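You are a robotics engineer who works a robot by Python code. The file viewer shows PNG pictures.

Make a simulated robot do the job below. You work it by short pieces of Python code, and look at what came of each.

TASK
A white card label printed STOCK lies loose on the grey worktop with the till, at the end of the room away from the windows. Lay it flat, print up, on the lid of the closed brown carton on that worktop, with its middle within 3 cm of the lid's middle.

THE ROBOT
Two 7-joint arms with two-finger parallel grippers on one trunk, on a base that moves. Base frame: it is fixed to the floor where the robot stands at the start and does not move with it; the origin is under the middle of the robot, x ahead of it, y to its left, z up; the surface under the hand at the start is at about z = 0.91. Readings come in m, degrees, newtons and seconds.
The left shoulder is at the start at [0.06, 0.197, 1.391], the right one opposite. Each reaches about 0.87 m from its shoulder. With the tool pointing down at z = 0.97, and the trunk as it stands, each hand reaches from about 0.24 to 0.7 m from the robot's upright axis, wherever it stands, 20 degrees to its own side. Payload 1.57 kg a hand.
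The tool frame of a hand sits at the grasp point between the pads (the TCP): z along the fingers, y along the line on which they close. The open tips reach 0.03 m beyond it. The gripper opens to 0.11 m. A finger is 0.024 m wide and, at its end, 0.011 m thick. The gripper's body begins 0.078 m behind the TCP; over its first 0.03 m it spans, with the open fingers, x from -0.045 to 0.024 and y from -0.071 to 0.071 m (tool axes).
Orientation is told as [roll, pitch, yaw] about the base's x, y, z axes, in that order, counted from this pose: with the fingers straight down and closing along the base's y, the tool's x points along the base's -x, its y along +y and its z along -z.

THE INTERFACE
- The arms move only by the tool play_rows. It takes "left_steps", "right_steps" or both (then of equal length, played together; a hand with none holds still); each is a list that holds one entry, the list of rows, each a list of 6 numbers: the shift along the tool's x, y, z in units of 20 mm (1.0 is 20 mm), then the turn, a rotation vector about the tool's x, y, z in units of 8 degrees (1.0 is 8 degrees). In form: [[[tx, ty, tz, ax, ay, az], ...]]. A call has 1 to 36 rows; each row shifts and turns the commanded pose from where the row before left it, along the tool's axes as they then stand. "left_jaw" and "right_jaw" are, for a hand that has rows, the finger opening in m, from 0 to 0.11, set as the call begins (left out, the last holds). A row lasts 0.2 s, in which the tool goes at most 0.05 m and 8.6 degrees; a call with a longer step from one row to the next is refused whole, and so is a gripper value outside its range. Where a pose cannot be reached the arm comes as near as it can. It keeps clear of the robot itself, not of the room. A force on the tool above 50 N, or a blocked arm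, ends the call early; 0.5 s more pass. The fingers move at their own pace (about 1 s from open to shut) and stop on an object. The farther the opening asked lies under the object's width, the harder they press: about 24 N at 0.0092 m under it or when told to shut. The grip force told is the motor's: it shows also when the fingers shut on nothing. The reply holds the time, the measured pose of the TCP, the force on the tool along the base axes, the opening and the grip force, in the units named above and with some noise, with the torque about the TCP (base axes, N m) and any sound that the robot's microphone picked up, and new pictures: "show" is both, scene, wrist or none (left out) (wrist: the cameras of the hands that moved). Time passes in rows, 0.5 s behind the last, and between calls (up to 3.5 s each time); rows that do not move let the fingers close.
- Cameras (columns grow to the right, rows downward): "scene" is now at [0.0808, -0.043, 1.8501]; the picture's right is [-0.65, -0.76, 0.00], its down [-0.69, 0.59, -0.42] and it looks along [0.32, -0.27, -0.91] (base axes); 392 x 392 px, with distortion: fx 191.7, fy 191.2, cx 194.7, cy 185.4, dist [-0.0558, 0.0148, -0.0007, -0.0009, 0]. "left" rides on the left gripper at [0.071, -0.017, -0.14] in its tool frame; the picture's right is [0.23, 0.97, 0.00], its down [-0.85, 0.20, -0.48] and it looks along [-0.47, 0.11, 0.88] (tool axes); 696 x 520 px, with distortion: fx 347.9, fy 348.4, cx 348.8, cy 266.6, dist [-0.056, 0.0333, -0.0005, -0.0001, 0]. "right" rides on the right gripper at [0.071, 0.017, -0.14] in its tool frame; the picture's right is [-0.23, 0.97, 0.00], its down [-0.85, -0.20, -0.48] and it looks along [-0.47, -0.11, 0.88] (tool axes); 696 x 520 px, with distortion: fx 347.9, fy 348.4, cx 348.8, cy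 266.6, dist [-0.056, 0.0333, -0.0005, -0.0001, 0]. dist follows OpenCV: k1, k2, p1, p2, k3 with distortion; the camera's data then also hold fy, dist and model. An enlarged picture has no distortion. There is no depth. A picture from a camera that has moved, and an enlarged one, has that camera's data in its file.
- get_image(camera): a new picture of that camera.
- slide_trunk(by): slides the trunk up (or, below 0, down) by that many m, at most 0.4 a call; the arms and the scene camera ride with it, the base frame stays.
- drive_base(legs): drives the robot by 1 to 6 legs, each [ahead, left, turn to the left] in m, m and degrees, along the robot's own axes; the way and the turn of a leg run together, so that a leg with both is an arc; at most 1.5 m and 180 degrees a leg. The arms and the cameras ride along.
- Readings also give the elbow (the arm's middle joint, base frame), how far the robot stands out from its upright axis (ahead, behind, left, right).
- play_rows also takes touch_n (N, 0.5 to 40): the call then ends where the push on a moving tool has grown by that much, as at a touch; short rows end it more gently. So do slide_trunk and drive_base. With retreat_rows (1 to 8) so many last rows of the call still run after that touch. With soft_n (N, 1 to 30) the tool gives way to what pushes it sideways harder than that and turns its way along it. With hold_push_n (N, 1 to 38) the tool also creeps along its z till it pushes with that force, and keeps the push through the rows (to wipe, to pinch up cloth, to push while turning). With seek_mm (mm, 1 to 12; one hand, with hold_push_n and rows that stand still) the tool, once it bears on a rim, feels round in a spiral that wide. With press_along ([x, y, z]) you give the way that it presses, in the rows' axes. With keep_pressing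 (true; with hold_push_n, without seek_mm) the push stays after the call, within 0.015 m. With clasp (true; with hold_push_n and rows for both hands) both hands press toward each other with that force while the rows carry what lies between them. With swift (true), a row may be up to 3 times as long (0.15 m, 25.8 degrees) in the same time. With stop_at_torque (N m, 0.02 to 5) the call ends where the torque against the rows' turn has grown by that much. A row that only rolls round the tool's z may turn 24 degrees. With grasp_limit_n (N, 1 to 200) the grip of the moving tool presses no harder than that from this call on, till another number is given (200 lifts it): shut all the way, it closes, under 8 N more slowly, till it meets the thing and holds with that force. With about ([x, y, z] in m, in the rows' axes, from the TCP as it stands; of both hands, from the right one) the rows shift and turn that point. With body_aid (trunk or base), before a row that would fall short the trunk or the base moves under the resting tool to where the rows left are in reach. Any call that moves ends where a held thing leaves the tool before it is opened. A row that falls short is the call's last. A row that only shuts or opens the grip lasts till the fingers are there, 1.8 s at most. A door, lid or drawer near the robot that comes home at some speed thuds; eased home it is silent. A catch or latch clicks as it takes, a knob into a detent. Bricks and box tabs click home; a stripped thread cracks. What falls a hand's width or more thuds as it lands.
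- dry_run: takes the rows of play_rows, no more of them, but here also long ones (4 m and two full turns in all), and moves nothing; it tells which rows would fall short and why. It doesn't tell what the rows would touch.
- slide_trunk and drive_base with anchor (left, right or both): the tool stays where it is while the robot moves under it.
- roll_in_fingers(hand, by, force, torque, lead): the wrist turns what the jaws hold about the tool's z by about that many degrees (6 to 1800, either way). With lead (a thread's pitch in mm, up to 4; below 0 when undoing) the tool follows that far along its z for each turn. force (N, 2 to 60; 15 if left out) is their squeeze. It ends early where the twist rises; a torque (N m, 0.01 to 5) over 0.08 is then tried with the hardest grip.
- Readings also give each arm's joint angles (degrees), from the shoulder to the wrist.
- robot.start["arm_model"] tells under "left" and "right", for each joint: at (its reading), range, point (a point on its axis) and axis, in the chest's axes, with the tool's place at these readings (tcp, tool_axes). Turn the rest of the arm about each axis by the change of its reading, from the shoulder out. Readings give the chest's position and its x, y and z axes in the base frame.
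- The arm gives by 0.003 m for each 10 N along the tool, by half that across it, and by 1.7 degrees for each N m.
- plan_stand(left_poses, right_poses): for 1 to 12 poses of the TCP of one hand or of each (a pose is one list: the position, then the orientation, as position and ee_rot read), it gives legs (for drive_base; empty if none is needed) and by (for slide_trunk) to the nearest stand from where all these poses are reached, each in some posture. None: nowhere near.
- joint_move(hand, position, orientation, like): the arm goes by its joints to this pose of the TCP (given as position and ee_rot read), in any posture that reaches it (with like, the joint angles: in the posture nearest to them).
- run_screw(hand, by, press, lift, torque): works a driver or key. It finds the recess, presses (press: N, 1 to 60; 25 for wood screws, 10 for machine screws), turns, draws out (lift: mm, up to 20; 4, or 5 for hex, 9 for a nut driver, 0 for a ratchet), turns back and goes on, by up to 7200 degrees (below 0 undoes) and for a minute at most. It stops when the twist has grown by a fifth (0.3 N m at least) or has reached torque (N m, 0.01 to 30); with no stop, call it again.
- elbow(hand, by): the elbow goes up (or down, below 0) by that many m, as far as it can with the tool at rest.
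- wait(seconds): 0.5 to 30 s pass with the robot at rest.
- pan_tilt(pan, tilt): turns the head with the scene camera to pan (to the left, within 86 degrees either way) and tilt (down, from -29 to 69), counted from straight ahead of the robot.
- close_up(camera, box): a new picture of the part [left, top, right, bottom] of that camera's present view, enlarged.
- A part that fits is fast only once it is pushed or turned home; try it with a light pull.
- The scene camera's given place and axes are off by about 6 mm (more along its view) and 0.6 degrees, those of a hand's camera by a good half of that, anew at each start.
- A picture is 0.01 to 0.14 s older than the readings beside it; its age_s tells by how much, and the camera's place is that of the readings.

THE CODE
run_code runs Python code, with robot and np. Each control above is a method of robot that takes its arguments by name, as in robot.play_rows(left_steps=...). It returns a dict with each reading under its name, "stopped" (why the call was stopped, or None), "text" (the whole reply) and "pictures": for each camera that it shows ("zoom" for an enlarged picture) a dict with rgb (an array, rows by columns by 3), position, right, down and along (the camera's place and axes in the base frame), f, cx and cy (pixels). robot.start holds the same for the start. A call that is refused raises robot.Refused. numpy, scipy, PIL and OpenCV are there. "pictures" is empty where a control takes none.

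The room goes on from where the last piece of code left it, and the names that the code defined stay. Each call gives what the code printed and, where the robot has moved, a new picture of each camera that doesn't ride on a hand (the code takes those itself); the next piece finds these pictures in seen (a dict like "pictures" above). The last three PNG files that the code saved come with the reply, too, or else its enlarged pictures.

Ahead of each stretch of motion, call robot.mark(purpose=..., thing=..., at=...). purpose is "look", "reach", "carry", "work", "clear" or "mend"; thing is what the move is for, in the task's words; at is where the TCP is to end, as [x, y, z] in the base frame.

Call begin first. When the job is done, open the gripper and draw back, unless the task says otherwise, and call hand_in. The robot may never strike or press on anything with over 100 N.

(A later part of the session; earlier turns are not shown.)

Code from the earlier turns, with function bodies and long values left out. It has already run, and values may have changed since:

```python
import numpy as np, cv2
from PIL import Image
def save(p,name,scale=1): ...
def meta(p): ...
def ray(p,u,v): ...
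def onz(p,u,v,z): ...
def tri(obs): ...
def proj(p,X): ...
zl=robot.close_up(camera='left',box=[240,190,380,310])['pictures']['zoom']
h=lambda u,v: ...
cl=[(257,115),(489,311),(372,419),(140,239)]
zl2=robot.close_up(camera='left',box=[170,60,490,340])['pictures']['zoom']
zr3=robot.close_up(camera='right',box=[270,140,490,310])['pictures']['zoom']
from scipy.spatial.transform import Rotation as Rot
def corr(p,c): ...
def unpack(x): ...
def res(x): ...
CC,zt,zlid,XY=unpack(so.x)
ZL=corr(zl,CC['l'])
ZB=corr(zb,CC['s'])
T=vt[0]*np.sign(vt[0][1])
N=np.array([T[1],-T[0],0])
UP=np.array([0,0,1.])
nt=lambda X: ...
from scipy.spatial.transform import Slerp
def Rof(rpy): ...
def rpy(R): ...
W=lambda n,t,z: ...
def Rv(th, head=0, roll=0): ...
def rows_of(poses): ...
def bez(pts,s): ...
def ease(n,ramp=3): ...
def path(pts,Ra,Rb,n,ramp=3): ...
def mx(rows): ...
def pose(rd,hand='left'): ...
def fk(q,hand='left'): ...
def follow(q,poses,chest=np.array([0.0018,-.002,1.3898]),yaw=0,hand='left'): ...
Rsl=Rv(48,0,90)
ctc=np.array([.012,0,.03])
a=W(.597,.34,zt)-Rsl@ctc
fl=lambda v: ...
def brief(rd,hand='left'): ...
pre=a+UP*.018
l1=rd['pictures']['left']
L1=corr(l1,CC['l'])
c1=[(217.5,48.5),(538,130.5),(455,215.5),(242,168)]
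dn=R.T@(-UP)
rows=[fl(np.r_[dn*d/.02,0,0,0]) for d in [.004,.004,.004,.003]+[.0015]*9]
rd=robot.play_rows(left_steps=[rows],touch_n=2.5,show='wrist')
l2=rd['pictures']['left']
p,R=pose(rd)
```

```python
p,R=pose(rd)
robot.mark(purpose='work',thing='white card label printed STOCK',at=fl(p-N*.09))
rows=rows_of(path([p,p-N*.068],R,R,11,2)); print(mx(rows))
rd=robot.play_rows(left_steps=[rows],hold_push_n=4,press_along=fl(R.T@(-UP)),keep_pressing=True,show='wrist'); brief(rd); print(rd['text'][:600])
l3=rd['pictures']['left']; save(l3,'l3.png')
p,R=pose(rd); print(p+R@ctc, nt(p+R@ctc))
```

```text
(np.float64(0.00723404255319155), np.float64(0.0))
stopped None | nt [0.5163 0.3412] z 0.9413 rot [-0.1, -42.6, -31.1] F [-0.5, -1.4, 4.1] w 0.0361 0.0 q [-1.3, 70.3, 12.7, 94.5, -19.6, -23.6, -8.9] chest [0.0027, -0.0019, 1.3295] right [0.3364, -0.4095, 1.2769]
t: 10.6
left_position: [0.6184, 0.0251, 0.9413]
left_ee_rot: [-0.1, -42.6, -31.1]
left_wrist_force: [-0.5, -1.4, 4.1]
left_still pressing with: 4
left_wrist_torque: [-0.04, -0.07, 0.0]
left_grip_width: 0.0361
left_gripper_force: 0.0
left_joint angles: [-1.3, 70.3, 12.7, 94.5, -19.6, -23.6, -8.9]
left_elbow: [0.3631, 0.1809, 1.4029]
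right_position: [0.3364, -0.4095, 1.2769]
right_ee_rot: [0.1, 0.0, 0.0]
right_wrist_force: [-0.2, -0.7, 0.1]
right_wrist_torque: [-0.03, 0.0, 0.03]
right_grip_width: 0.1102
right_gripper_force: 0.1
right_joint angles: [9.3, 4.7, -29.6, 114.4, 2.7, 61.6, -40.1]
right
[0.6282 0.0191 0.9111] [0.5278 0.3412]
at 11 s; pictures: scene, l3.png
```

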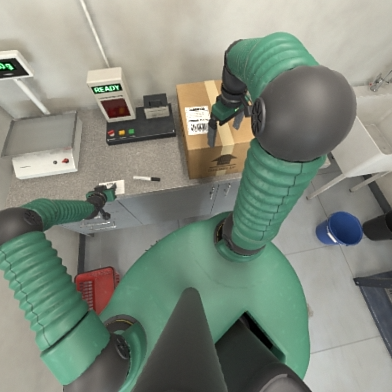

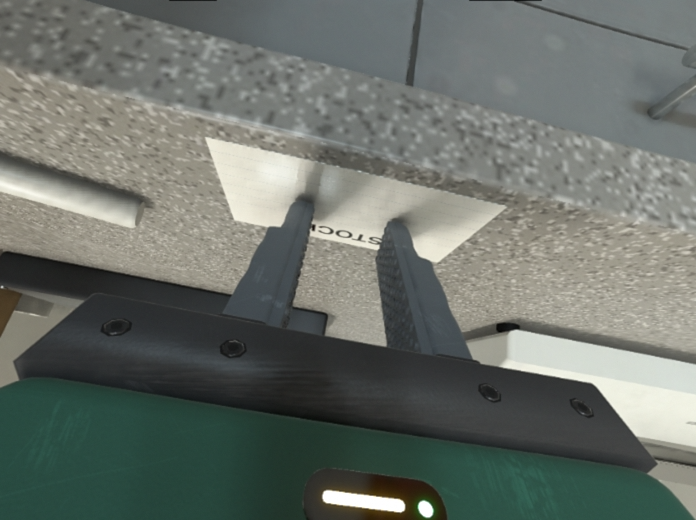

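```python
z3=robot.close_up(camera='left',box=[180,70,540,300])['pictures']['zoom']; save(z3,'z3.png')
for nm,pc,zz in [('corr',corr(l3,CC['l']),.913),('raw',l3,.91)]:
    print(nm,[nt(onz(pc,*u,zz)) for u in [(205,138),(506,206),(437,262),(234,219)]],'edge',[nt(onz(pc,*u,zz)) for u in [(0,65),(200,116),(500,190),(696,236)]])
for nm,pc,zz in [('corr',corr(l2,CC['l']),.913),('raw',l2,.91)]:
    print(nm,[nt(onz(pc,*u,zz)) for u in [(191,101),(531,184),(450,252),(227,205)]])
```

```text
corr [array([0.4936, 0.2751]), array([0.4924, 0.4032]), array([0.5693, 0.4042]), array([0.568, 0.276])] edge [array([0.4794, 0.2107]), array([0.4809, 0.276 ]), array([0.4827, 0.3943]), array([0.4816, 0.4864])]
raw [array([0.4915, 0.272 ]), array([0.4895, 0.4025]), array([0.5664, 0.4031]), array([0.5666, 0.2733])] edge [array([0.4776, 0.2056]), array([0.4786, 0.273 ]), array([0.4797, 0.3936]), array([0.478 , 0.4864])]
corr [array([0.5452, 0.2749]), array([0.5458, 0.4045]), array([0.6218, 0.406 ]), array([0.6219, 0.2754])]
raw [array([0.5428, 0.2718]), array([0.5426, 0.4039]), array([0.6189, 0.405 ]), array([0.6204, 0.2725])]
at 11 s; pictures: z3.png
```

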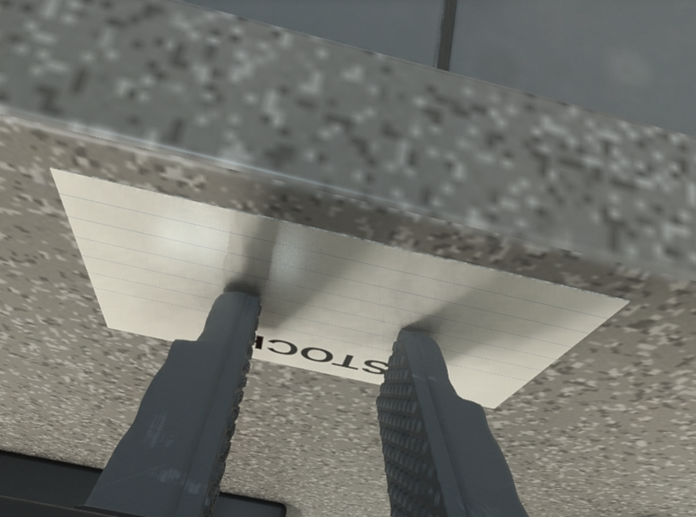

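```python
p,R=pose(rd)
rows=rows_of(path([p,p-N*.038],R,R,11,2)); print(mx(rows))
rd=robot.play_rows(left_steps=[rows],hold_push_n=4.5,press_along=fl(R.T@(-UP)),keep_pressing=True,show='wrist'); brief(rd)
l4=rd['pictures']['left']; save(l4,'l4.png')
p,R=pose(rd); print(p+R@ctc, nt(p+R@ctc))
z4=robot.close_up(camera='left',box=[180,70,540,300])['pictures']['zoom']; save(z4,'z4.png')
```

```text
(np.float64(0.004042553191489536), np.float64(0.0))
stopped None | nt [0.4772 0.3417] z 0.94 rot [0.0, -42.4, -31.1] F [-0.3, 0.6, 3.4] w 0.0361 0.0 q [0.3, 67.8, 11.5, 102.9, -19.8, -29.4, -10.0] chest [0.0029, -0.0016, 1.3294] right [0.3367, -0.4093, 1.2768]
[0.5948 0.0398 0.9098] [0.4885 0.3417]
at 13 s; pictures: scene, l4.png, z4.png
```

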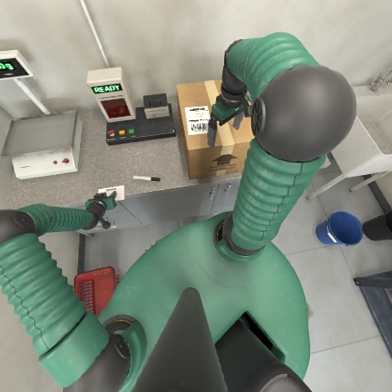

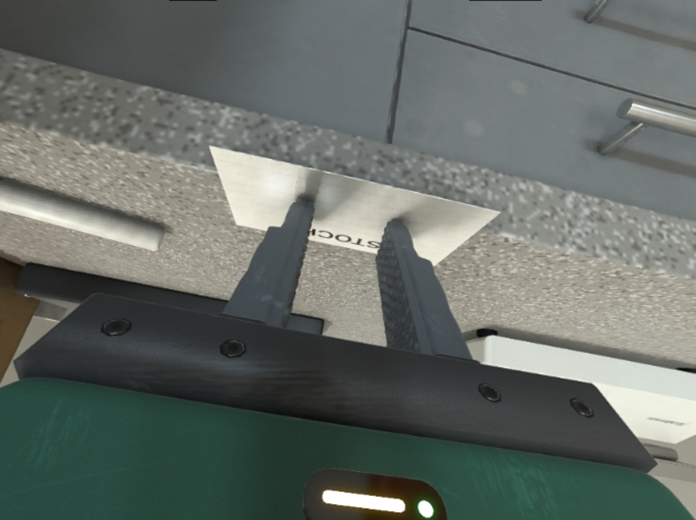

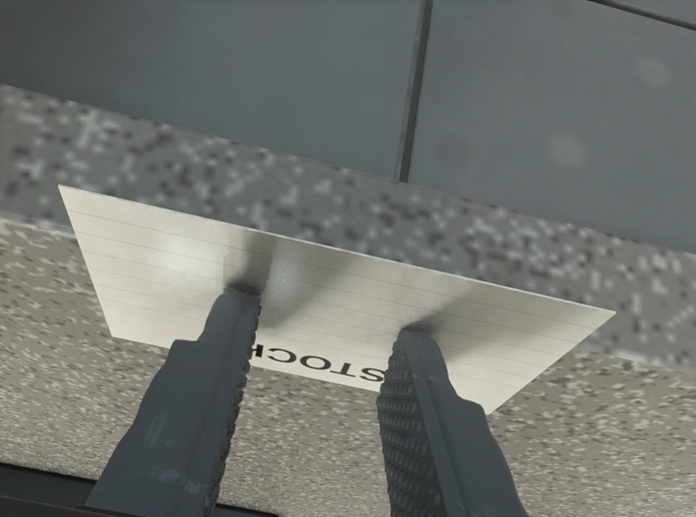

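```python
for nm,pc,zz in [('corr',corr(z4,CC['l']),.913),('raw',z4,.91)]:
    print(nm,[nt(onz(pc,*u,zz)) for u in [(58,185),(616,312),(487,414),(112,336)]],'edge',[nt(onz(pc,*u,zz)) for u in [(0,211),(70,227),(575,347),(696,373)]])
x,e=tri([(l4,624,108),(zl2,475,348)]);print('handle',nt(x),x[2],e)
zc=.9108
Rg=Rv(0,-6); g=W(.4795-.004,.34,zc)-Rg[:,2]*.03
p,R=pose(rd)
pg=g-N*.032
# path of the fingertips' middle: up, back, down in front of the card
tp=p+R[:,2]*.03; tg=pg+Rg[:,2]*.03
up1=[(p,R),(p+UP*.004,R),(p+UP*.011,R)]
arc=[(t-S[:,2]*.03,S) for t,S in path([tp+UP*.011,tp+UP*.045-N*.01,tg+UP*.06-N*.008,tg],R,Rg,17,2)]
ps=up1+arc[1:]
for q,S in ps:
    cor=np.array([q+S@[sx*.012,sy*.029,.03] for sx in(-1,1) for sy in(-1,1)]); i=cor[:,2].argmin(); print(np.round([cor[i]@N,cor[i,2],(cor@N).max()],3),end=' ')
rows=rows_of(ps); print(mx(rows)); print(robot.dry_run(left_steps=[rows_of(ps+[(g,Rg)])])['text'])
```

```text
corr [array([0.4617, 0.2759]), array([0.4613, 0.4043]), array([0.5389, 0.4049]), array([0.5382, 0.2769])] edge [array([0.4773, 0.2593]), array([0.4775, 0.2753]), array([0.4813, 0.4051]), array([0.4809, 0.4397])]
raw [array([0.4596, 0.2729]), array([0.4584, 0.4036]), array([0.536 , 0.4037]), array([0.5368, 0.2742])] edge [array([0.4756, 0.256 ]), array([0.4757, 0.2724]), array([0.4784, 0.4044]), array([0.4777, 0.4392])]
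handle [0.4744 0.5006] 0.8009392136136407 [0.00013113983930271165, 0.00013113983930261794]
[0.489 0.91  0.506] [0.489 0.914 0.506] [0.489 0.921 0.506] [0.487 0.922 0.506] [0.485 0.925 0.504] [0.481 0.927 0.501] [0.476 0.929 0.497] [0.471 0.93  0.493] [0.466 0.93  0.487] [0.461 0.93  0.482] [0.456 0.929 0.476] [0.452 0.927 0.471] [0.448 0.924 0.465] [0.444 0.92  0.46 ] [0.441 0.915 0.455] [0.44  0.909 0.451] [0.439 0.902 0.448] [0.44  0.894 0.446] [0.441 0.886 0.445] [0.445 0.882 0.445] (np.float64(0.010512219411404495), np.float64(6.313765480554323))
every row is in reach
at 13 s; pictures: scene
```

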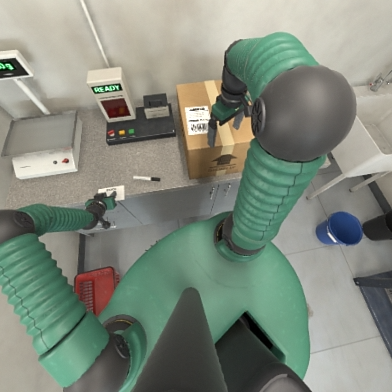

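```python
Rg=Rv(0,0); g=W(.4745,.34,zc)-Rg[:,2]*.03
pg=g-N*.028; tg=pg+Rg[:,2]*.03
arc=[(t-S[:,2]*.03,S) for t,S in path([tp+UP*.011,tp+UP*.045-N*.01,tg+UP*.06-N*.008,tg],R,Rg,16,2)]
rows=rows_of(up1+arc[1:]); print(mx(rows))
print(robot.dry_run(left_steps=[rows_of(up1+arc[1:]+[(g,Rg)])])['text'])
robot.mark(purpose='reach',thing='white card label printed STOCK',at=fl(g))
rd=robot.play_rows(left_steps=[rows],show='wrist'); brief(rd)
l5=rd['pictures']['left']; save(l5,'l5.png')
p,R=pose(rd); print(R, nt(p+R[:,2]*.03),(p+R[:,2]*.03)[2])
z5=robot.close_up(camera='left',box=[230,100,490,340])['pictures']['zoom']; save(z5,'z5.png')
zs5=robot.close_up(camera='scene',box=[80,165,150,235])['pictures']['zoom']; save(zs5,'zs5.png',2)
```

```text
(np.float64(0.010952187555969587), np.float64(6.899894265547448))
every row is in reach
stopped None | nt [0.4161 0.3406] z 0.9104 rot [-89.8, 0.0, 58.9] F [-0.4, 0.2, 0.2] w 0.0361 0.1 q [47.6, 117.5, 33.8, 88.6, -79.5, -61.5, 58.1] chest [0.0015, -0.0007, 1.3311] right [0.3377, -0.4078, 1.276]
[[-0.5165 -0.003   0.8563]
 [-0.8563  0.0018 -0.5165]
 [ 0.     -1.     -0.0035]] [0.4461 0.3407] 0.9102952804575433
at 18 s; pictures: scene, l5.png, z5.png, zs5.png
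```

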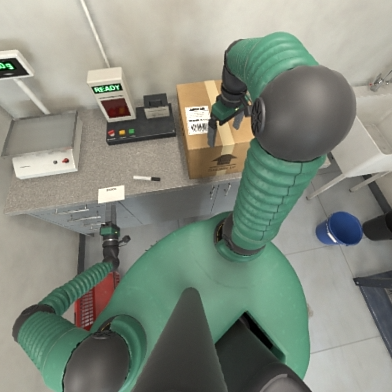

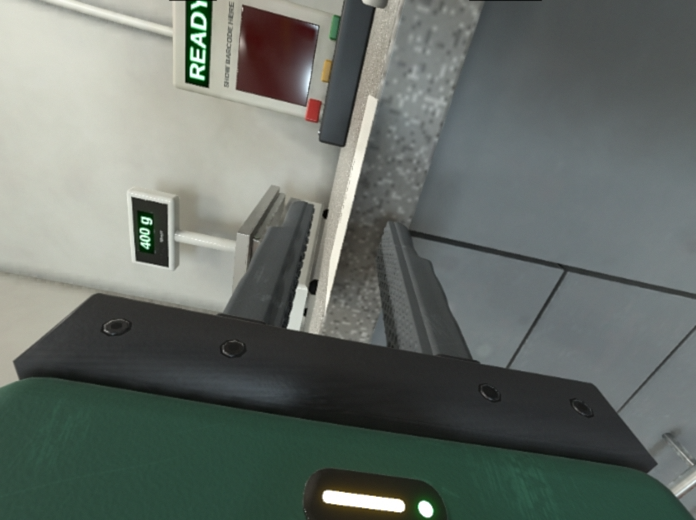

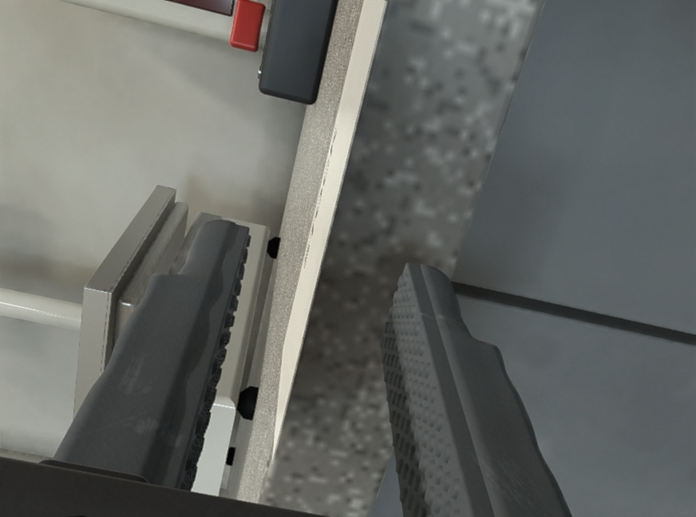

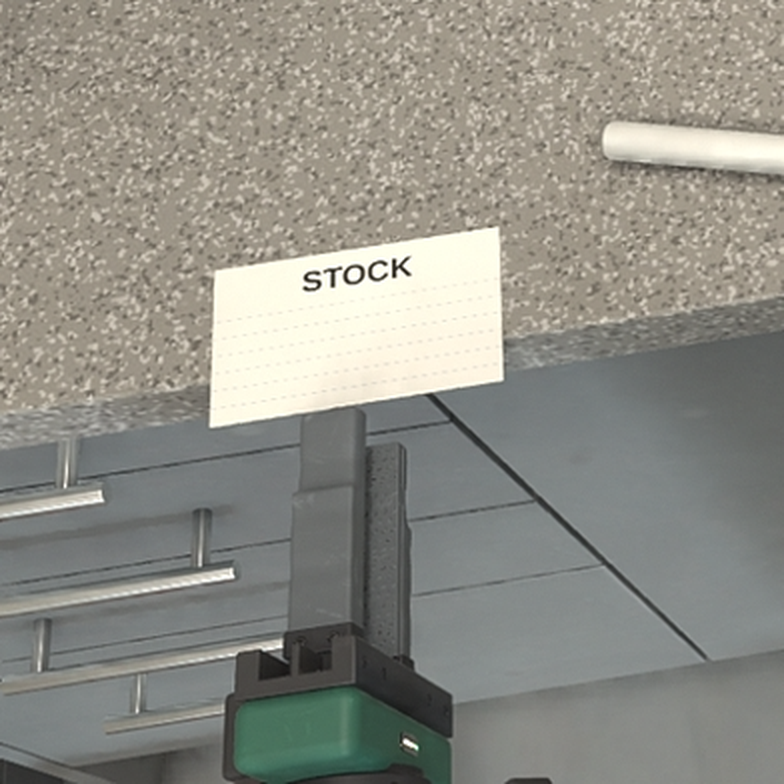

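```python
def onplane(pc,u,v,nrm,d):
    o,r_=ray(pc,u,v); return o+r_*(d-o@nrm)/(r_@nrm)
for nm,pc in [('corr',corr(z5,CC['l'])),('raw',z5)]:
    print(nm,'card edge',[(np.round(nt(x),4),round(x[2],4)) for x in [onplane(pc,*u,N,.4605) for u in [(386,0),(325,255),(275,455)]]])
    print(' pads',[R.T@(onplane(pc,*u,R[:,2],p@R[:,2]+.03)-p) for u in [(249,227),(407,264)]])
S5=corr(zs5,CC['s'])
print([nt(onz(S5,*h(*u),.912)) for u in [(503,380),(209,428),(215,271),(499,226)]],[nt(onz(S5,*h(*u),.912)) for u in [(0,418),(205,388),(507,341),(784,297)]])
print(nt(onz(S5,*h(388,444),p[2]-.018)))
```

```text
corr card edge [(array([0.4605, 0.2787]), np.float64(0.9103)), (array([0.4605, 0.3399]), np.float64(0.91)), (array([0.4605, 0.4056]), np.float64(0.9104))]
 pads [array([ 0.0089, -0.0201,  0.03  ]), array([0.0082, 0.0187, 0.03  ])]
raw card edge [(array([0.4605, 0.274 ]), np.float64(0.9122)), (array([0.4605, 0.3359]), np.float64(0.9117)), (array([0.4605, 0.4021]), np.float64(0.9119))]
 pads [array([ 0.0127, -0.022 ,  0.03  ]), array([0.0123, 0.0173, 0.03  ])]
[array([0.4621, 0.2779]), array([0.4603, 0.4054]), array([0.5365, 0.4058]), array([0.5384, 0.2785])] [array([0.48 , 0.496]), array([0.4797, 0.4079]), array([0.4806, 0.2759]), array([0.4818, 0.1521])]
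[0.4479 0.3353]
at 18 s; pictures: none, as the robot has not moved
```

```python
g=W(.4752,.3405,.9103)-Rg[:,2]*.03
rows=rows_of(path([p,g],R,Rg,5,2))
rd=robot.play_rows(left_steps=[rows],left_jaw=.02); brief(rd)
assert rd['stopped'] is None and np.linalg.norm(rd['left_wrist_force'])<3
rd=robot.play_rows(left_steps=[[[0]*6]*2],left_jaw=0,show='wrist'); brief(rd)
l6=rd['pictures']['left']; save(l6,'l6.png')
zs6=robot.close_up(camera='scene',box=[80,165,150,235])['pictures']['zoom']; save(zs6,'zs6.png',2)
pG,RG=pose(rd)
```

```text
stopped None | nt [0.4458 0.3396] z 0.9115 rot [-89.8, 0.0, 58.9] F [0.5, -0.4, 0.0] w 0.0203 0.1 q [43.6, 118.5, 37.4, 84.6, -77.7, -59.4, 59.0] chest [0.0017, -0.0008, 1.3311] right [0.3378, -0.4078, 1.2759]
stopped None | nt [0.4458 0.3402] z 0.912 rot [-89.7, 0.0, 58.9] F [-0.6, 0.4, 0.0] w 0.0002 21.4 q [43.7, 118.4, 37.4, 84.7, -77.6, -59.3, 59.0] chest [0.0017, -0.0008, 1.3311] right [0.3378, -0.4079, 1.2759]
at 20 s; pictures: scene, l6.png, zs6.png
```

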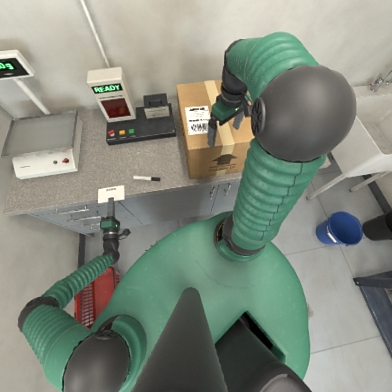

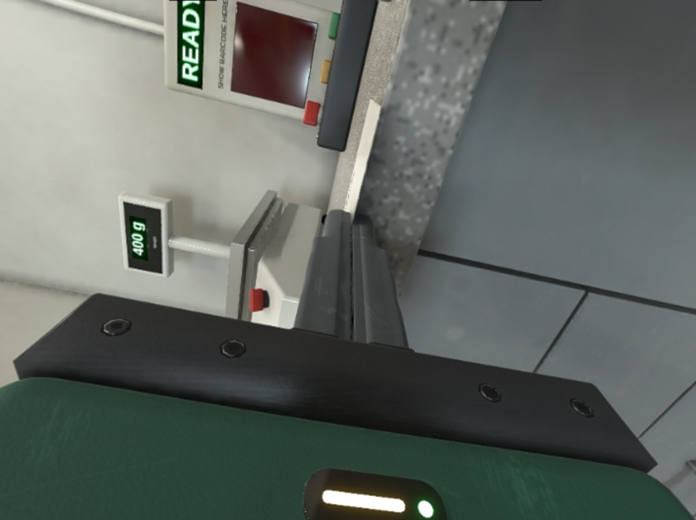

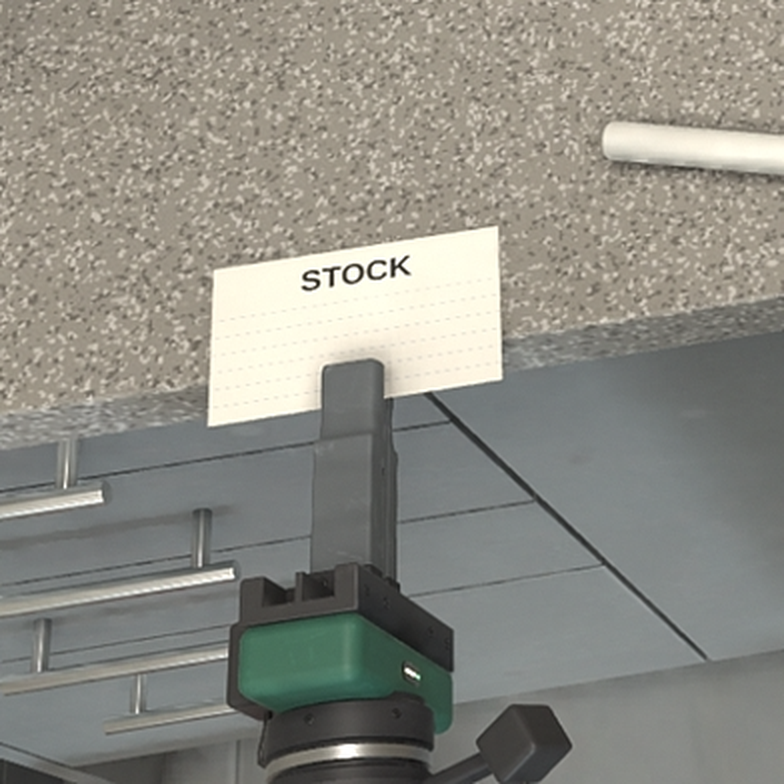

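```python
TURN=-40
Q=Rot.from_euler('z',-TURN,degrees=True).as_matrix()
Rp=Rv(42,0); LID=W(.703,-.209,1.171)
pl=LID+N*.038-Rp[:,2]*.0914
hov=W(.61,-.195,1.305)
p,R=pose(rd); e_=Q@hov; Re=Q@Rp
sl=Slerp([0,1],Rot.from_matrix([R,Re]))
ps=[(bez([p,p+UP*.14-N*.015,e_-UP*.06-N*.08,e_],s),sl(np.clip((s-.06)/.94,0,1)).as_matrix()) for s in ease(18,4)]
rows=rows_of(ps); print(mx(rows))
Rr=Rv(48,0)
d=robot.dry_run(left_steps=[rows_of(ps+[(Q@pl,Re),(Q@(pl-UP*.02),Q@Rr),(Q@(pl-N*.05),Q@Rr),(Q@(pl-N*.2+UP*.08+T*.1),Q@Rr)])])['text']; print(d)
print(np.round(follow(rd['left_joint angles'],ps+[(Q@pl,Re)],chest=np.array(rd['chest position'])))[1::3])
assert 'every row' in d
robot.mark(purpose='carry',thing='white card label printed STOCK',at=fl(pl))
rd=robot.play_rows(left_steps=[rows],show='wrist'); brief(rd)
l7=rd['pictures']['left']; save(l7,'l7.png')
```

```text
(np.float64(0.034522602974457944), np.float64(4.207875853667232))
every row is in reach
[[ 44. 118.  38.  85. -77. -59.  59.   0.]
 [ 49. 111.  42. 104. -61. -56.  42.   0.]
 [ 45. 101.  56. 124. -23. -66.  19.   0.]
 [ 32.  93.  78. 126.  13. -81.   9.   0.]
 [ 17.  86.  94. 109.  38. -92.   1.   0.]
 [  4.  80. 100.  85.  49. -96.  -7.   0.]
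 [ -5.  85.  95.  62.  46. -84. -14.   0.]]
stopped None | nt [0.5902 0.2417] z 1.3037 rot [-48.4, 0.0, 98.8] F [-0.4, -0.3, -0.6] w 0.0002 22.2 q [1.0, 79.2, 100.7, 79.6, 49.9, -97.6, -9.6] chest [0.0033, -0.0013, 1.3301] right [0.3371, -0.4098, 1.2758]
at 25 s; pictures: scene, l7.png
```

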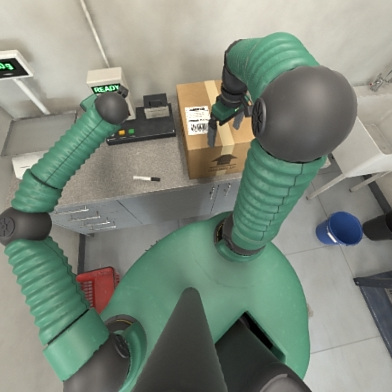

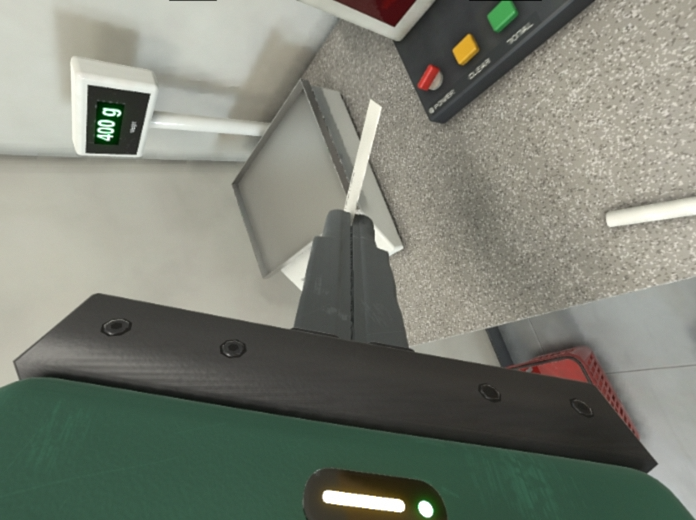

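```python
rd=robot.drive_base(legs=[[0,0,TURN]]); brief(rd); print(rd['robot x, y, heading'])
s8=rd['pictures']['scene']
l8=robot.get_image(camera='left')['pictures']['left']; save(l8,'l8.png')
c=proj(corr(s8,CC['s']),LID); print(c)
zs8=robot.close_up(camera='scene',box=[int(max(0,c[0]-85)),int(max(0,c[1]-85)),int(c[0]+85),int(c[1]+85)])['pictures']['zoom']
def overlay(pc,cam,pts,name,sc=2):
    im=cv2.resize(pc['rgb'],None,fx=sc,fy=sc,interpolation=cv2.INTER_CUBIC)
    for X in pts:
        u=(proj(corr(pc,CC[cam]),X)+.5)*sc-.5; cv2.circle(im,(int(round(u[0])),int(round(u[1]))),4,(255,0,0),1)
    Image.fromarray(im).save(name)
LC=[W(n_,t_,1.171) for n_ in(.516,.891) for t_ in(-.05,-.367)]
overlay(zs8,'s',LC+[LID],'zs8.png')
```

```text
stopped None | nt [ 0.6052 -0.2027] z 1.3046 rot [-48.4, -0.1, 58.0] F [-0.6, 0.4, 0.0] w 0.0002 21.5 q [1.0, 79.1, 100.7, 79.6, 49.9, -97.7, -9.6] chest [0.0005, -0.0043, 1.3292] right [-0.0127, -0.5314, 1.277]
[-0.0011, 0.0026, -40.9]
[ 97.1708 131.539 ]
at 27 s; pictures: scene, l8.png, zs8.png
```

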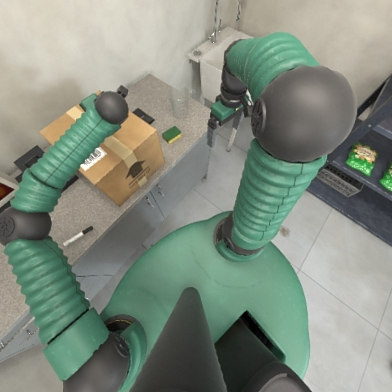

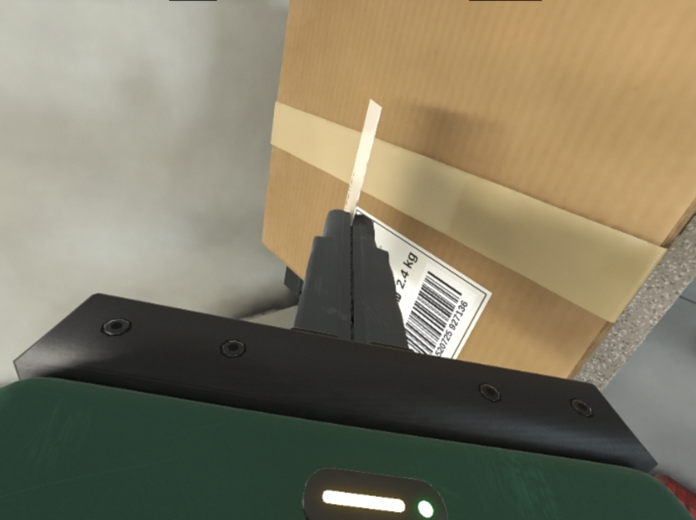

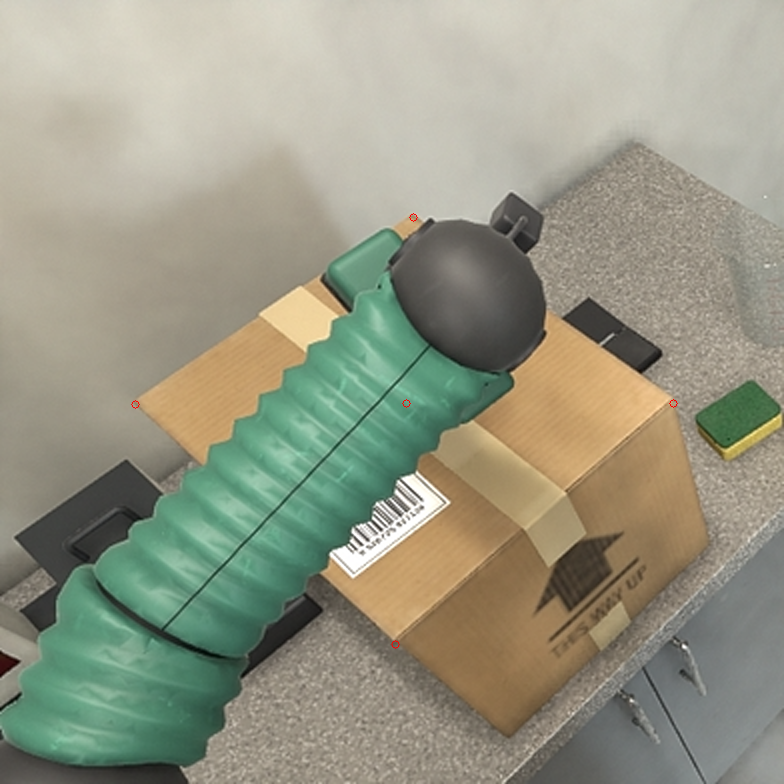

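```python
L8=corr(l8,CC['l']);S8=corr(zs8,CC['s']);R3=corr(zr3,CC['r'])
for Lx in (L8,l8):
  for nm,obs in [('tapeF2',[(Lx,667,249),(R3,46,98),(ZB,*h(467,521)),(S8,*h(565,492))]),('tapeF1',[(Lx,615,324),(R3,206,150),(ZB,*h(390,532)),(S8,*h(524,528))]),
     ('tapeB2',[(Lx,276,101),(ZB,*h(338,85)),(S8,*h(301,286))]),('tapeB1',[(Lx,272,144),(ZB,*h(272,92)),(S8,*h(259,314))]),('BL',[(Lx,262,241),(ZB,*h(86,117)),(S8,*h(137,401))]),('label',[(Lx,492,294),(R3,211,362),(S8,*h(452,502))])]:
    x,e=tri(obs); print(nm,nt(x),round(x[2],4),np.round(e,4),nt(onz(*obs[0],1.17)))
p,R=pose(rd)
print([proj(l8,p+R@np.array(v)) for v in([.0635,0,.0152],[.0635,0,.0914],[-.0635,0,.0914])])
print([proj(L8,p+R@np.array(v)) for v in([.0635,0,.0152],[.0635,0,.0914],[-.0635,0,.0914])])
# extent of the dark rail, from the hand camera
for u in [(15,362),(657,465),(95,294),(600,385)]:
    print(u,R.T@(onplane(l8,*u,R[:,0],p@R[:,0]+.024)-p), R.T@(onplane(l8,*u,R[:,2],p@R[:,2]-.078)-p))
```

```text
tapeF2 [ 0.5121 -0.2325] 1.1806 [0.0023 0.0022 0.0015 0.0007] [ 0.5102 -0.2319]
tapeF1 [ 0.5117 -0.1857] 1.1805 [0.0029 0.0026 0.0018 0.0008] [ 0.5091 -0.1832]
tapeB2 [ 0.893  -0.2328] 1.1726 [0.0032 0.0009 0.0023] [ 0.8914 -0.2316]
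tapeB1 [ 0.8911 -0.1843] 1.1736 [0.0042 0.0016 0.0027] [ 0.8894 -0.1829]
BL [ 0.8908 -0.0512] 1.1708 [0.0027 0.0015 0.002 ] [ 0.8872 -0.0516]
label [ 0.5772 -0.1643] 1.1821 [0.0016 0.0016 0.0001] [ 0.5793 -0.1597]
tapeF2 [ 0.5133 -0.2341] 1.1774 [0.0049 0.0024 0.0021 0.0011] [ 0.5101 -0.2366]
tapeF1 [ 0.5128 -0.1867] 1.1776 [0.005  0.0028 0.0021 0.0011] [ 0.5092 -0.1876]
tapeB2 [ 0.9044 -0.2361] 1.1656 [0.0004 0.0011 0.0009] [ 0.8977 -0.237 ]
tapeB1 [ 0.9015 -0.1866] 1.1673 [0.0011 0.0003 0.0013] [ 0.8952 -0.1876]
BL [ 0.8986 -0.0516] 1.1662 [0.0003 0.0008 0.001 ] [ 0.8919 -0.0552]
label [ 0.58   -0.1649] 1.1773 [0.0027 0.0022 0.0009] [ 0.5801 -0.1639]
[array([380.2823, 112.4692]), array([370.2483, 101.522 ]), array([328.2902, 276.8961])]
[array([379.0783,  99.8655]), array([368.9515,  91.848 ]), array([327.1231, 271.948 ])]
(15, 362) [ 0.024  -0.0571 -0.102 ] [-0.0061 -0.0826 -0.078 ]
(657, 465) [ 0.024   0.0557 -0.1024] [-0.007  0.101 -0.078]
(95, 294) [ 0.024  -0.0571 -0.0829] [ 0.0198 -0.0606 -0.078 ]
(600, 385) [ 0.024   0.058  -0.0828] [ 0.02    0.0641 -0.078 ]
at 27 s; pictures: none, as the robot has not moved
```

```python
ZLID=1.172; LID=W(.702,-.209,ZLID)
pl=LID+N*.040-Rp[:,2]*.0914+UP*.004
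p,R=pose(rd)
rows=rows_of(path([p,pl+UP*.05,pl],R,Rp,10,3)); print(mx(rows))
d=robot.dry_run(left_steps=[rows])['text']; print(d); assert 'every row' in d
robot.mark(purpose='carry',thing='white card label printed STOCK',at=fl(pl))
rd=robot.play_rows(left_steps=[rows],show='wrist'); brief(rd)
l9=rd['pictures']['left']; save(l9,'l9.png')
z9=robot.close_up(camera='left',box=[280,60,460,240])['pictures']['zoom']; save(z9,'z9.png')
p,R=pose(rd); fe=p+R[:,2]*.0914; print(nt(fe),fe[2])
```

```text
(np.float64(0.014978634470121361), np.float64(0.1288026355392016))
every row is in reach
stopped None | nt [ 0.6733 -0.2096] z 1.2356 rot [-48.2, -0.2, 58.5] F [-0.6, 0.1, 1.0] w 0.0002 21.9 q [-2.3, 84.4, 94.5, 65.0, 46.2, -84.9, -13.5] chest [0.0003, -0.0036, 1.3292] right [-0.0105, -0.5301, 1.2766]
[ 0.7414 -0.2099] 1.1746793033711929
at 29 s; pictures: scene, l9.png, z9.png
```

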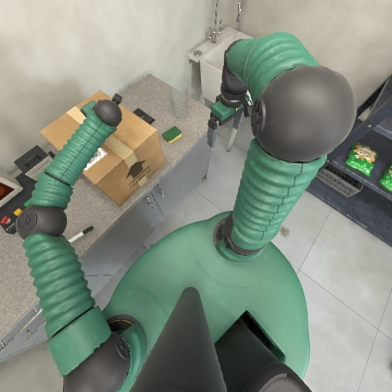

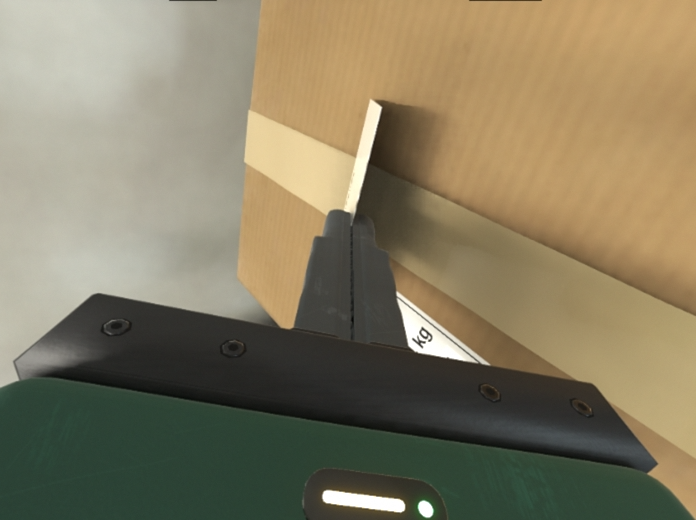

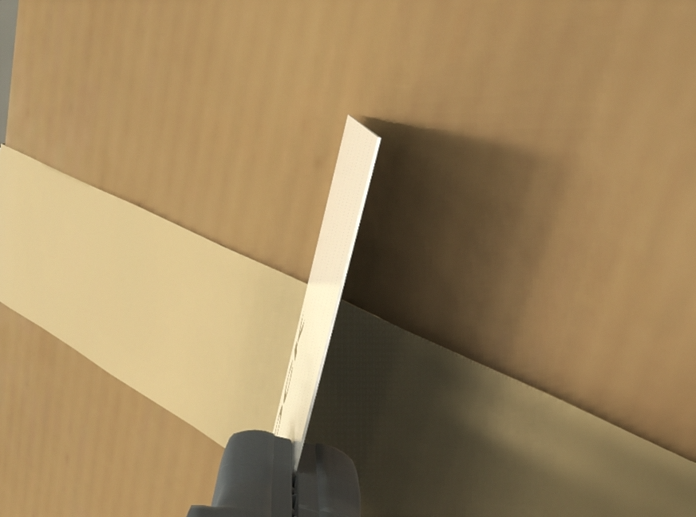

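```python
p,R=pose(rd)
way=[(0,0),(-.002,-.003),(-.0045,-.008),(-.007,-.013),(-.0095,-.0175),(-.0125,-.020),(-.0165,-.0205),(-.021,-.0205),(-.026,-.0205),(-.032,-.020),(-.039,-.018),(-.046,-.014),(-.051,-.009)]
ps=[(p+N*a_+UP*b_,R) for a_,b_ in way]
rows=rows_of(ps)
d=robot.dry_run(left_steps=[rows])['text']; print(d); assert 'every row' in d
robot.mark(purpose='clear',thing='white card label printed STOCK',at=fl(ps[-1][0]))
rd=robot.play_rows(left_steps=[[[0]*6]],left_jaw=.02,show='wrist'); brief(rd)
l10=rd['pictures']['left']; save(l10,'l10.png')
rd=robot.play_rows(left_steps=[rows],show='wrist'); brief(rd)
l11=rd['pictures']['left']; save(l11,'l11.png')
print([k for k in rd if 'sound' in k or 'heard' in k])
```

```text
every row is in reach
stopped None | nt [ 0.6736 -0.2095] z 1.2361 rot [-47.9, -0.1, 58.9] F [0.6, -0.1, 0.2] w 0.0199 0.0 q [-2.5, 84.3, 94.7, 64.5, 46.5, -85.0, -13.6] chest [0.0003, -0.0036, 1.3292] right [-0.0105, -0.5302, 1.2766]
stopped None | nt [ 0.624  -0.2073] z 1.2264 rot [-48.0, -0.1, 58.9] F [0.3, -0.8, -0.1] w 0.0199 0.0 q [0.4, 85.5, 95.1, 78.0, 45.2, -92.2, -6.0] chest [0.0001, -0.0033, 1.3292] right [-0.0107, -0.53, 1.2766]
[]
at 33 s; pictures: scene, l10.png, l11.png
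```

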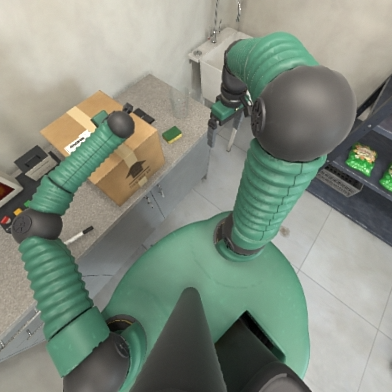

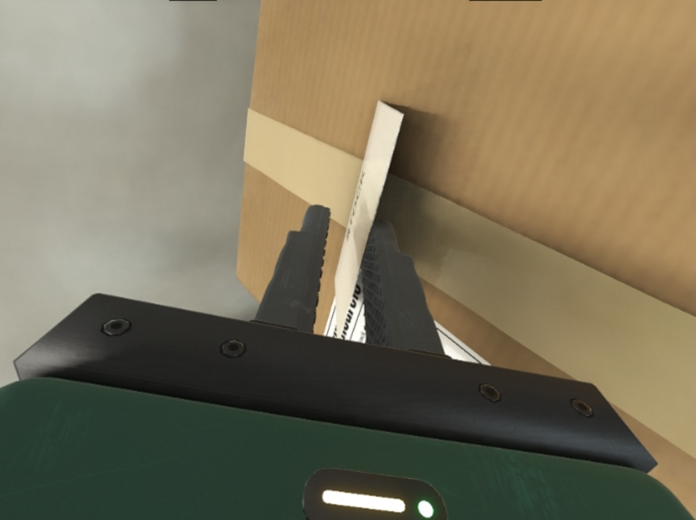

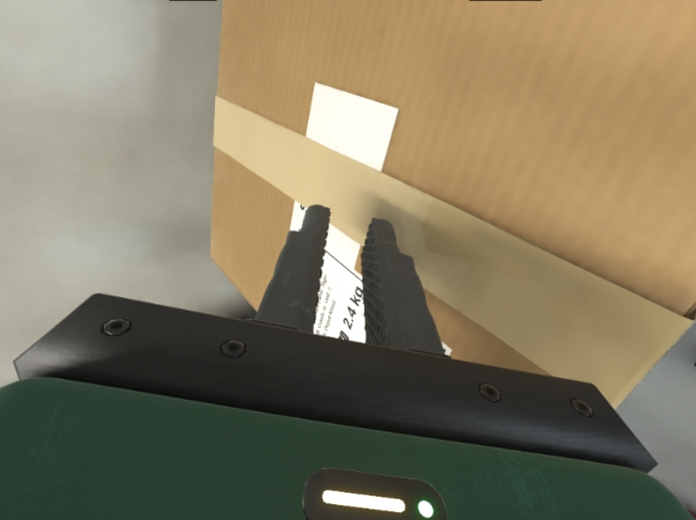

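```python
z11=robot.close_up(camera='left',box=[200,60,480,320])['pictures']['zoom']; save(z11,'z11.png')
for pc in (corr(l11,CC['l']),l11):
  for zz in (1.170,1.173):
    print(zz,'card',[nt(onz(pc,*u,zz)) for u in [(315.5,83),(398,108.5)]],'tape',[nt(onz(pc,*u,zz)) for u in [(216,96),(214,146),(692,321),(615,405)]],'BL',nt(onz(pc,211,256,zz)))
```

```text
1.17 card [array([ 0.7415, -0.2682]), array([ 0.6652, -0.268 ])] tape [array([ 0.8966, -0.2314]), array([ 0.8956, -0.1824]), array([ 0.5115, -0.2319]), array([ 0.5117, -0.1874])] BL [ 0.8908 -0.0511]
1.173 card [array([ 0.7376, -0.2684]), array([ 0.6627, -0.2681])] tape [array([ 0.8898, -0.2323]), array([ 0.8889, -0.1842]), array([ 0.5119, -0.2328]), array([ 0.512 , -0.1891])] BL [ 0.8841 -0.0553]
1.17 card [array([ 0.7458, -0.2732]), array([ 0.6675, -0.2728])] tape [array([ 0.905 , -0.2359]), array([ 0.9035, -0.1859]), array([ 0.511 , -0.2359]), array([ 0.5114, -0.1909])] BL [ 0.8968 -0.0529]
1.173 card [array([ 0.7418, -0.2734]), array([ 0.665 , -0.2729])] tape [array([ 0.8982, -0.2367]), array([ 0.8966, -0.1876]), array([ 0.5114, -0.2367]), array([ 0.5117, -0.1925])] BL [ 0.8902 -0.0571]
at 33 s; pictures: z11.png
```

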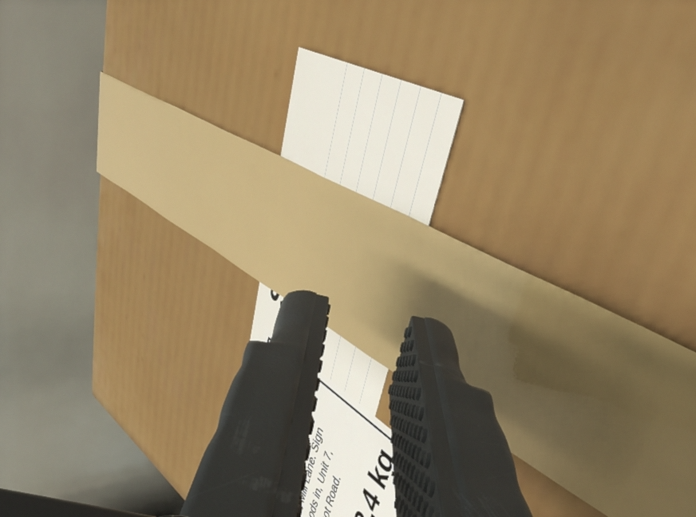

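```python
p,R=pose(rd)
end=W(.49,.03,1.33)
rows=rows_of(path([p,p+UP*.10-N*.03,end],R,Rv(50,15),11,2)); print(mx(rows))
d=robot.dry_run(left_steps=[rows])['text']; print(d); assert 'every row' in d
robot.mark(purpose='clear',thing='white card label printed STOCK',at=fl(end))
rd=robot.play_rows(left_steps=[rows],left_jaw=.06); brief(rd)
zE=robot.close_up(camera='scene',box=[32,78,168,214])['pictures']['zoom']
overlay(zE,'s',LC+[LID],'zE.png')
zE2=robot.close_up(camera='scene',box=[67,102,127,162])['pictures']['zoom']
overlay(zE2,'s',[LID],'zE2.png')
```

```text
(np.float64(0.045851329348185976), np.float64(1.8045899040518611))
every row is in reach
stopped None | nt [0.4905 0.0281] z 1.3319 rot [-40.2, 0.3, 74.0] F [-0.1, -0.5, -0.1] w 0.0599 0.1 q [45.0, 54.6, 108.8, 121.6, 90.5, -96.3, 15.2] chest [0.0022, -0.0023, 1.3302] right [-0.0101, -0.5297, 1.2767]
at 35 s; pictures: scene, zE.png, zE2.png
```

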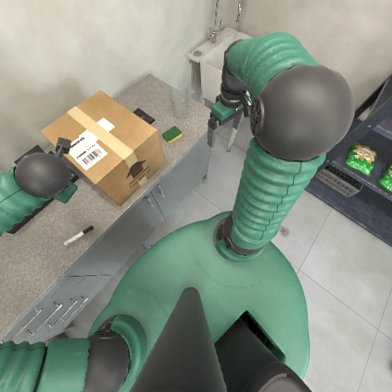

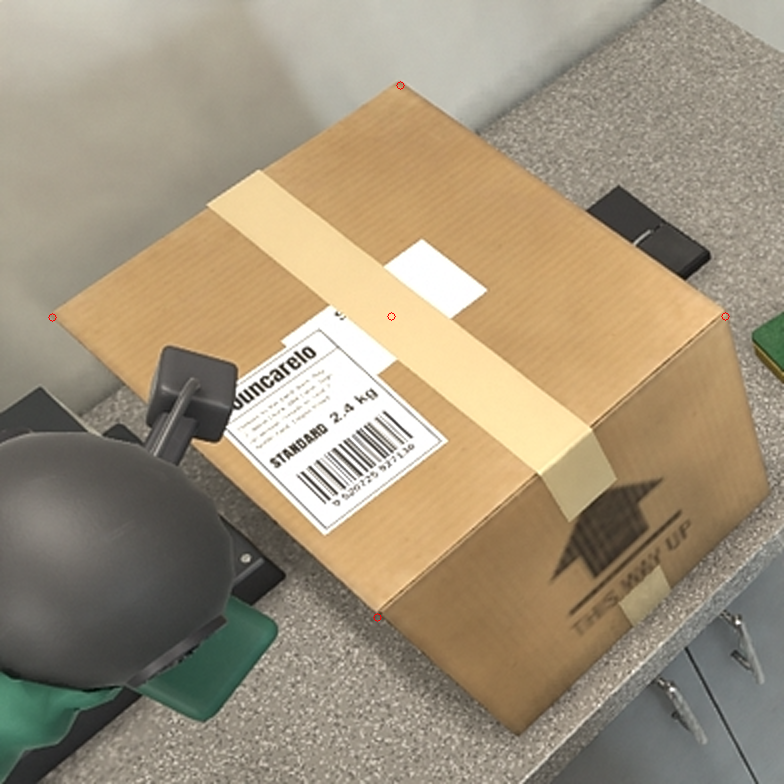

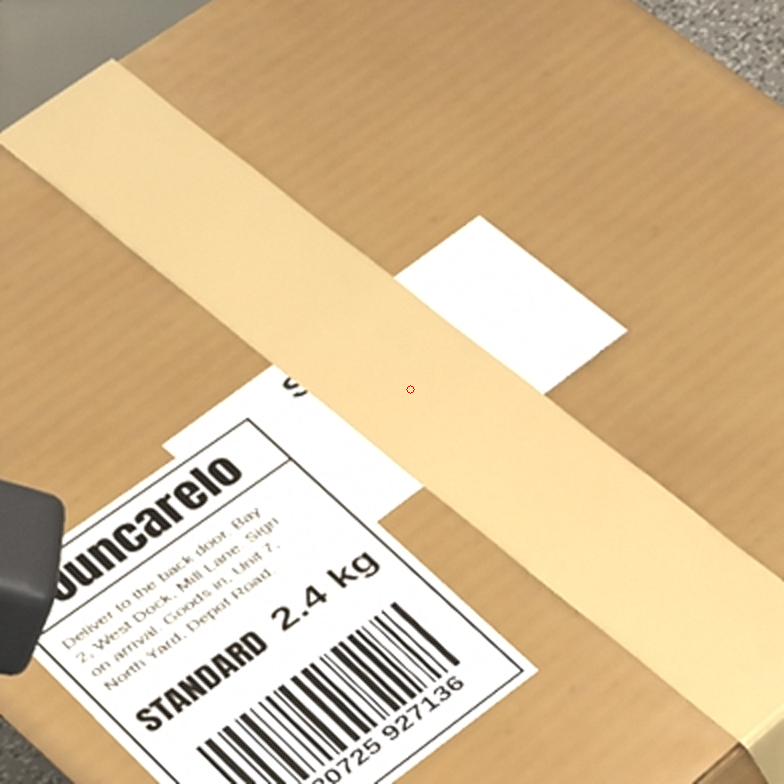

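```python
SE=corr(zE,CC['s'])
lc=np.array([onz(SE,*h(*u),1.172) for u in [(54,314),(401,81),(725,313),(378,615)]])
cd=np.array([onz(SE,*h(*u),1.172) for u in [(281,341),(422,239),(487,290)]])
print([nt(x) for x in lc],[nt(x) for x in cd],np.linalg.norm(cd[0]-cd[1]),np.linalg.norm(cd[1]-cd[2]))
print('offset',np.linalg.norm(lc.mean(0)-(cd[0]+cd[2])/2))
sc=corr(seen['scene'],CC['s']); print('marker',nt(onz(sc,65,243,.92)),nt(onz(sc,92,227,.92)))
```

```text
[array([ 0.8908, -0.0523]), array([ 0.892 , -0.3699]), array([ 0.5174, -0.3684]), array([ 0.5158, -0.051 ])] [array([ 0.7443, -0.1436]), array([ 0.7433, -0.271 ]), array([ 0.6673, -0.2702])] 0.1274292904434762 0.07591680103233509
offset 0.00398090899395609
marker [0.576  0.2216] [0.5402 0.0967]
at 35 s; pictures: none, as the robot has not moved
```

Request:
hand_in()

```text
Handed in.
```

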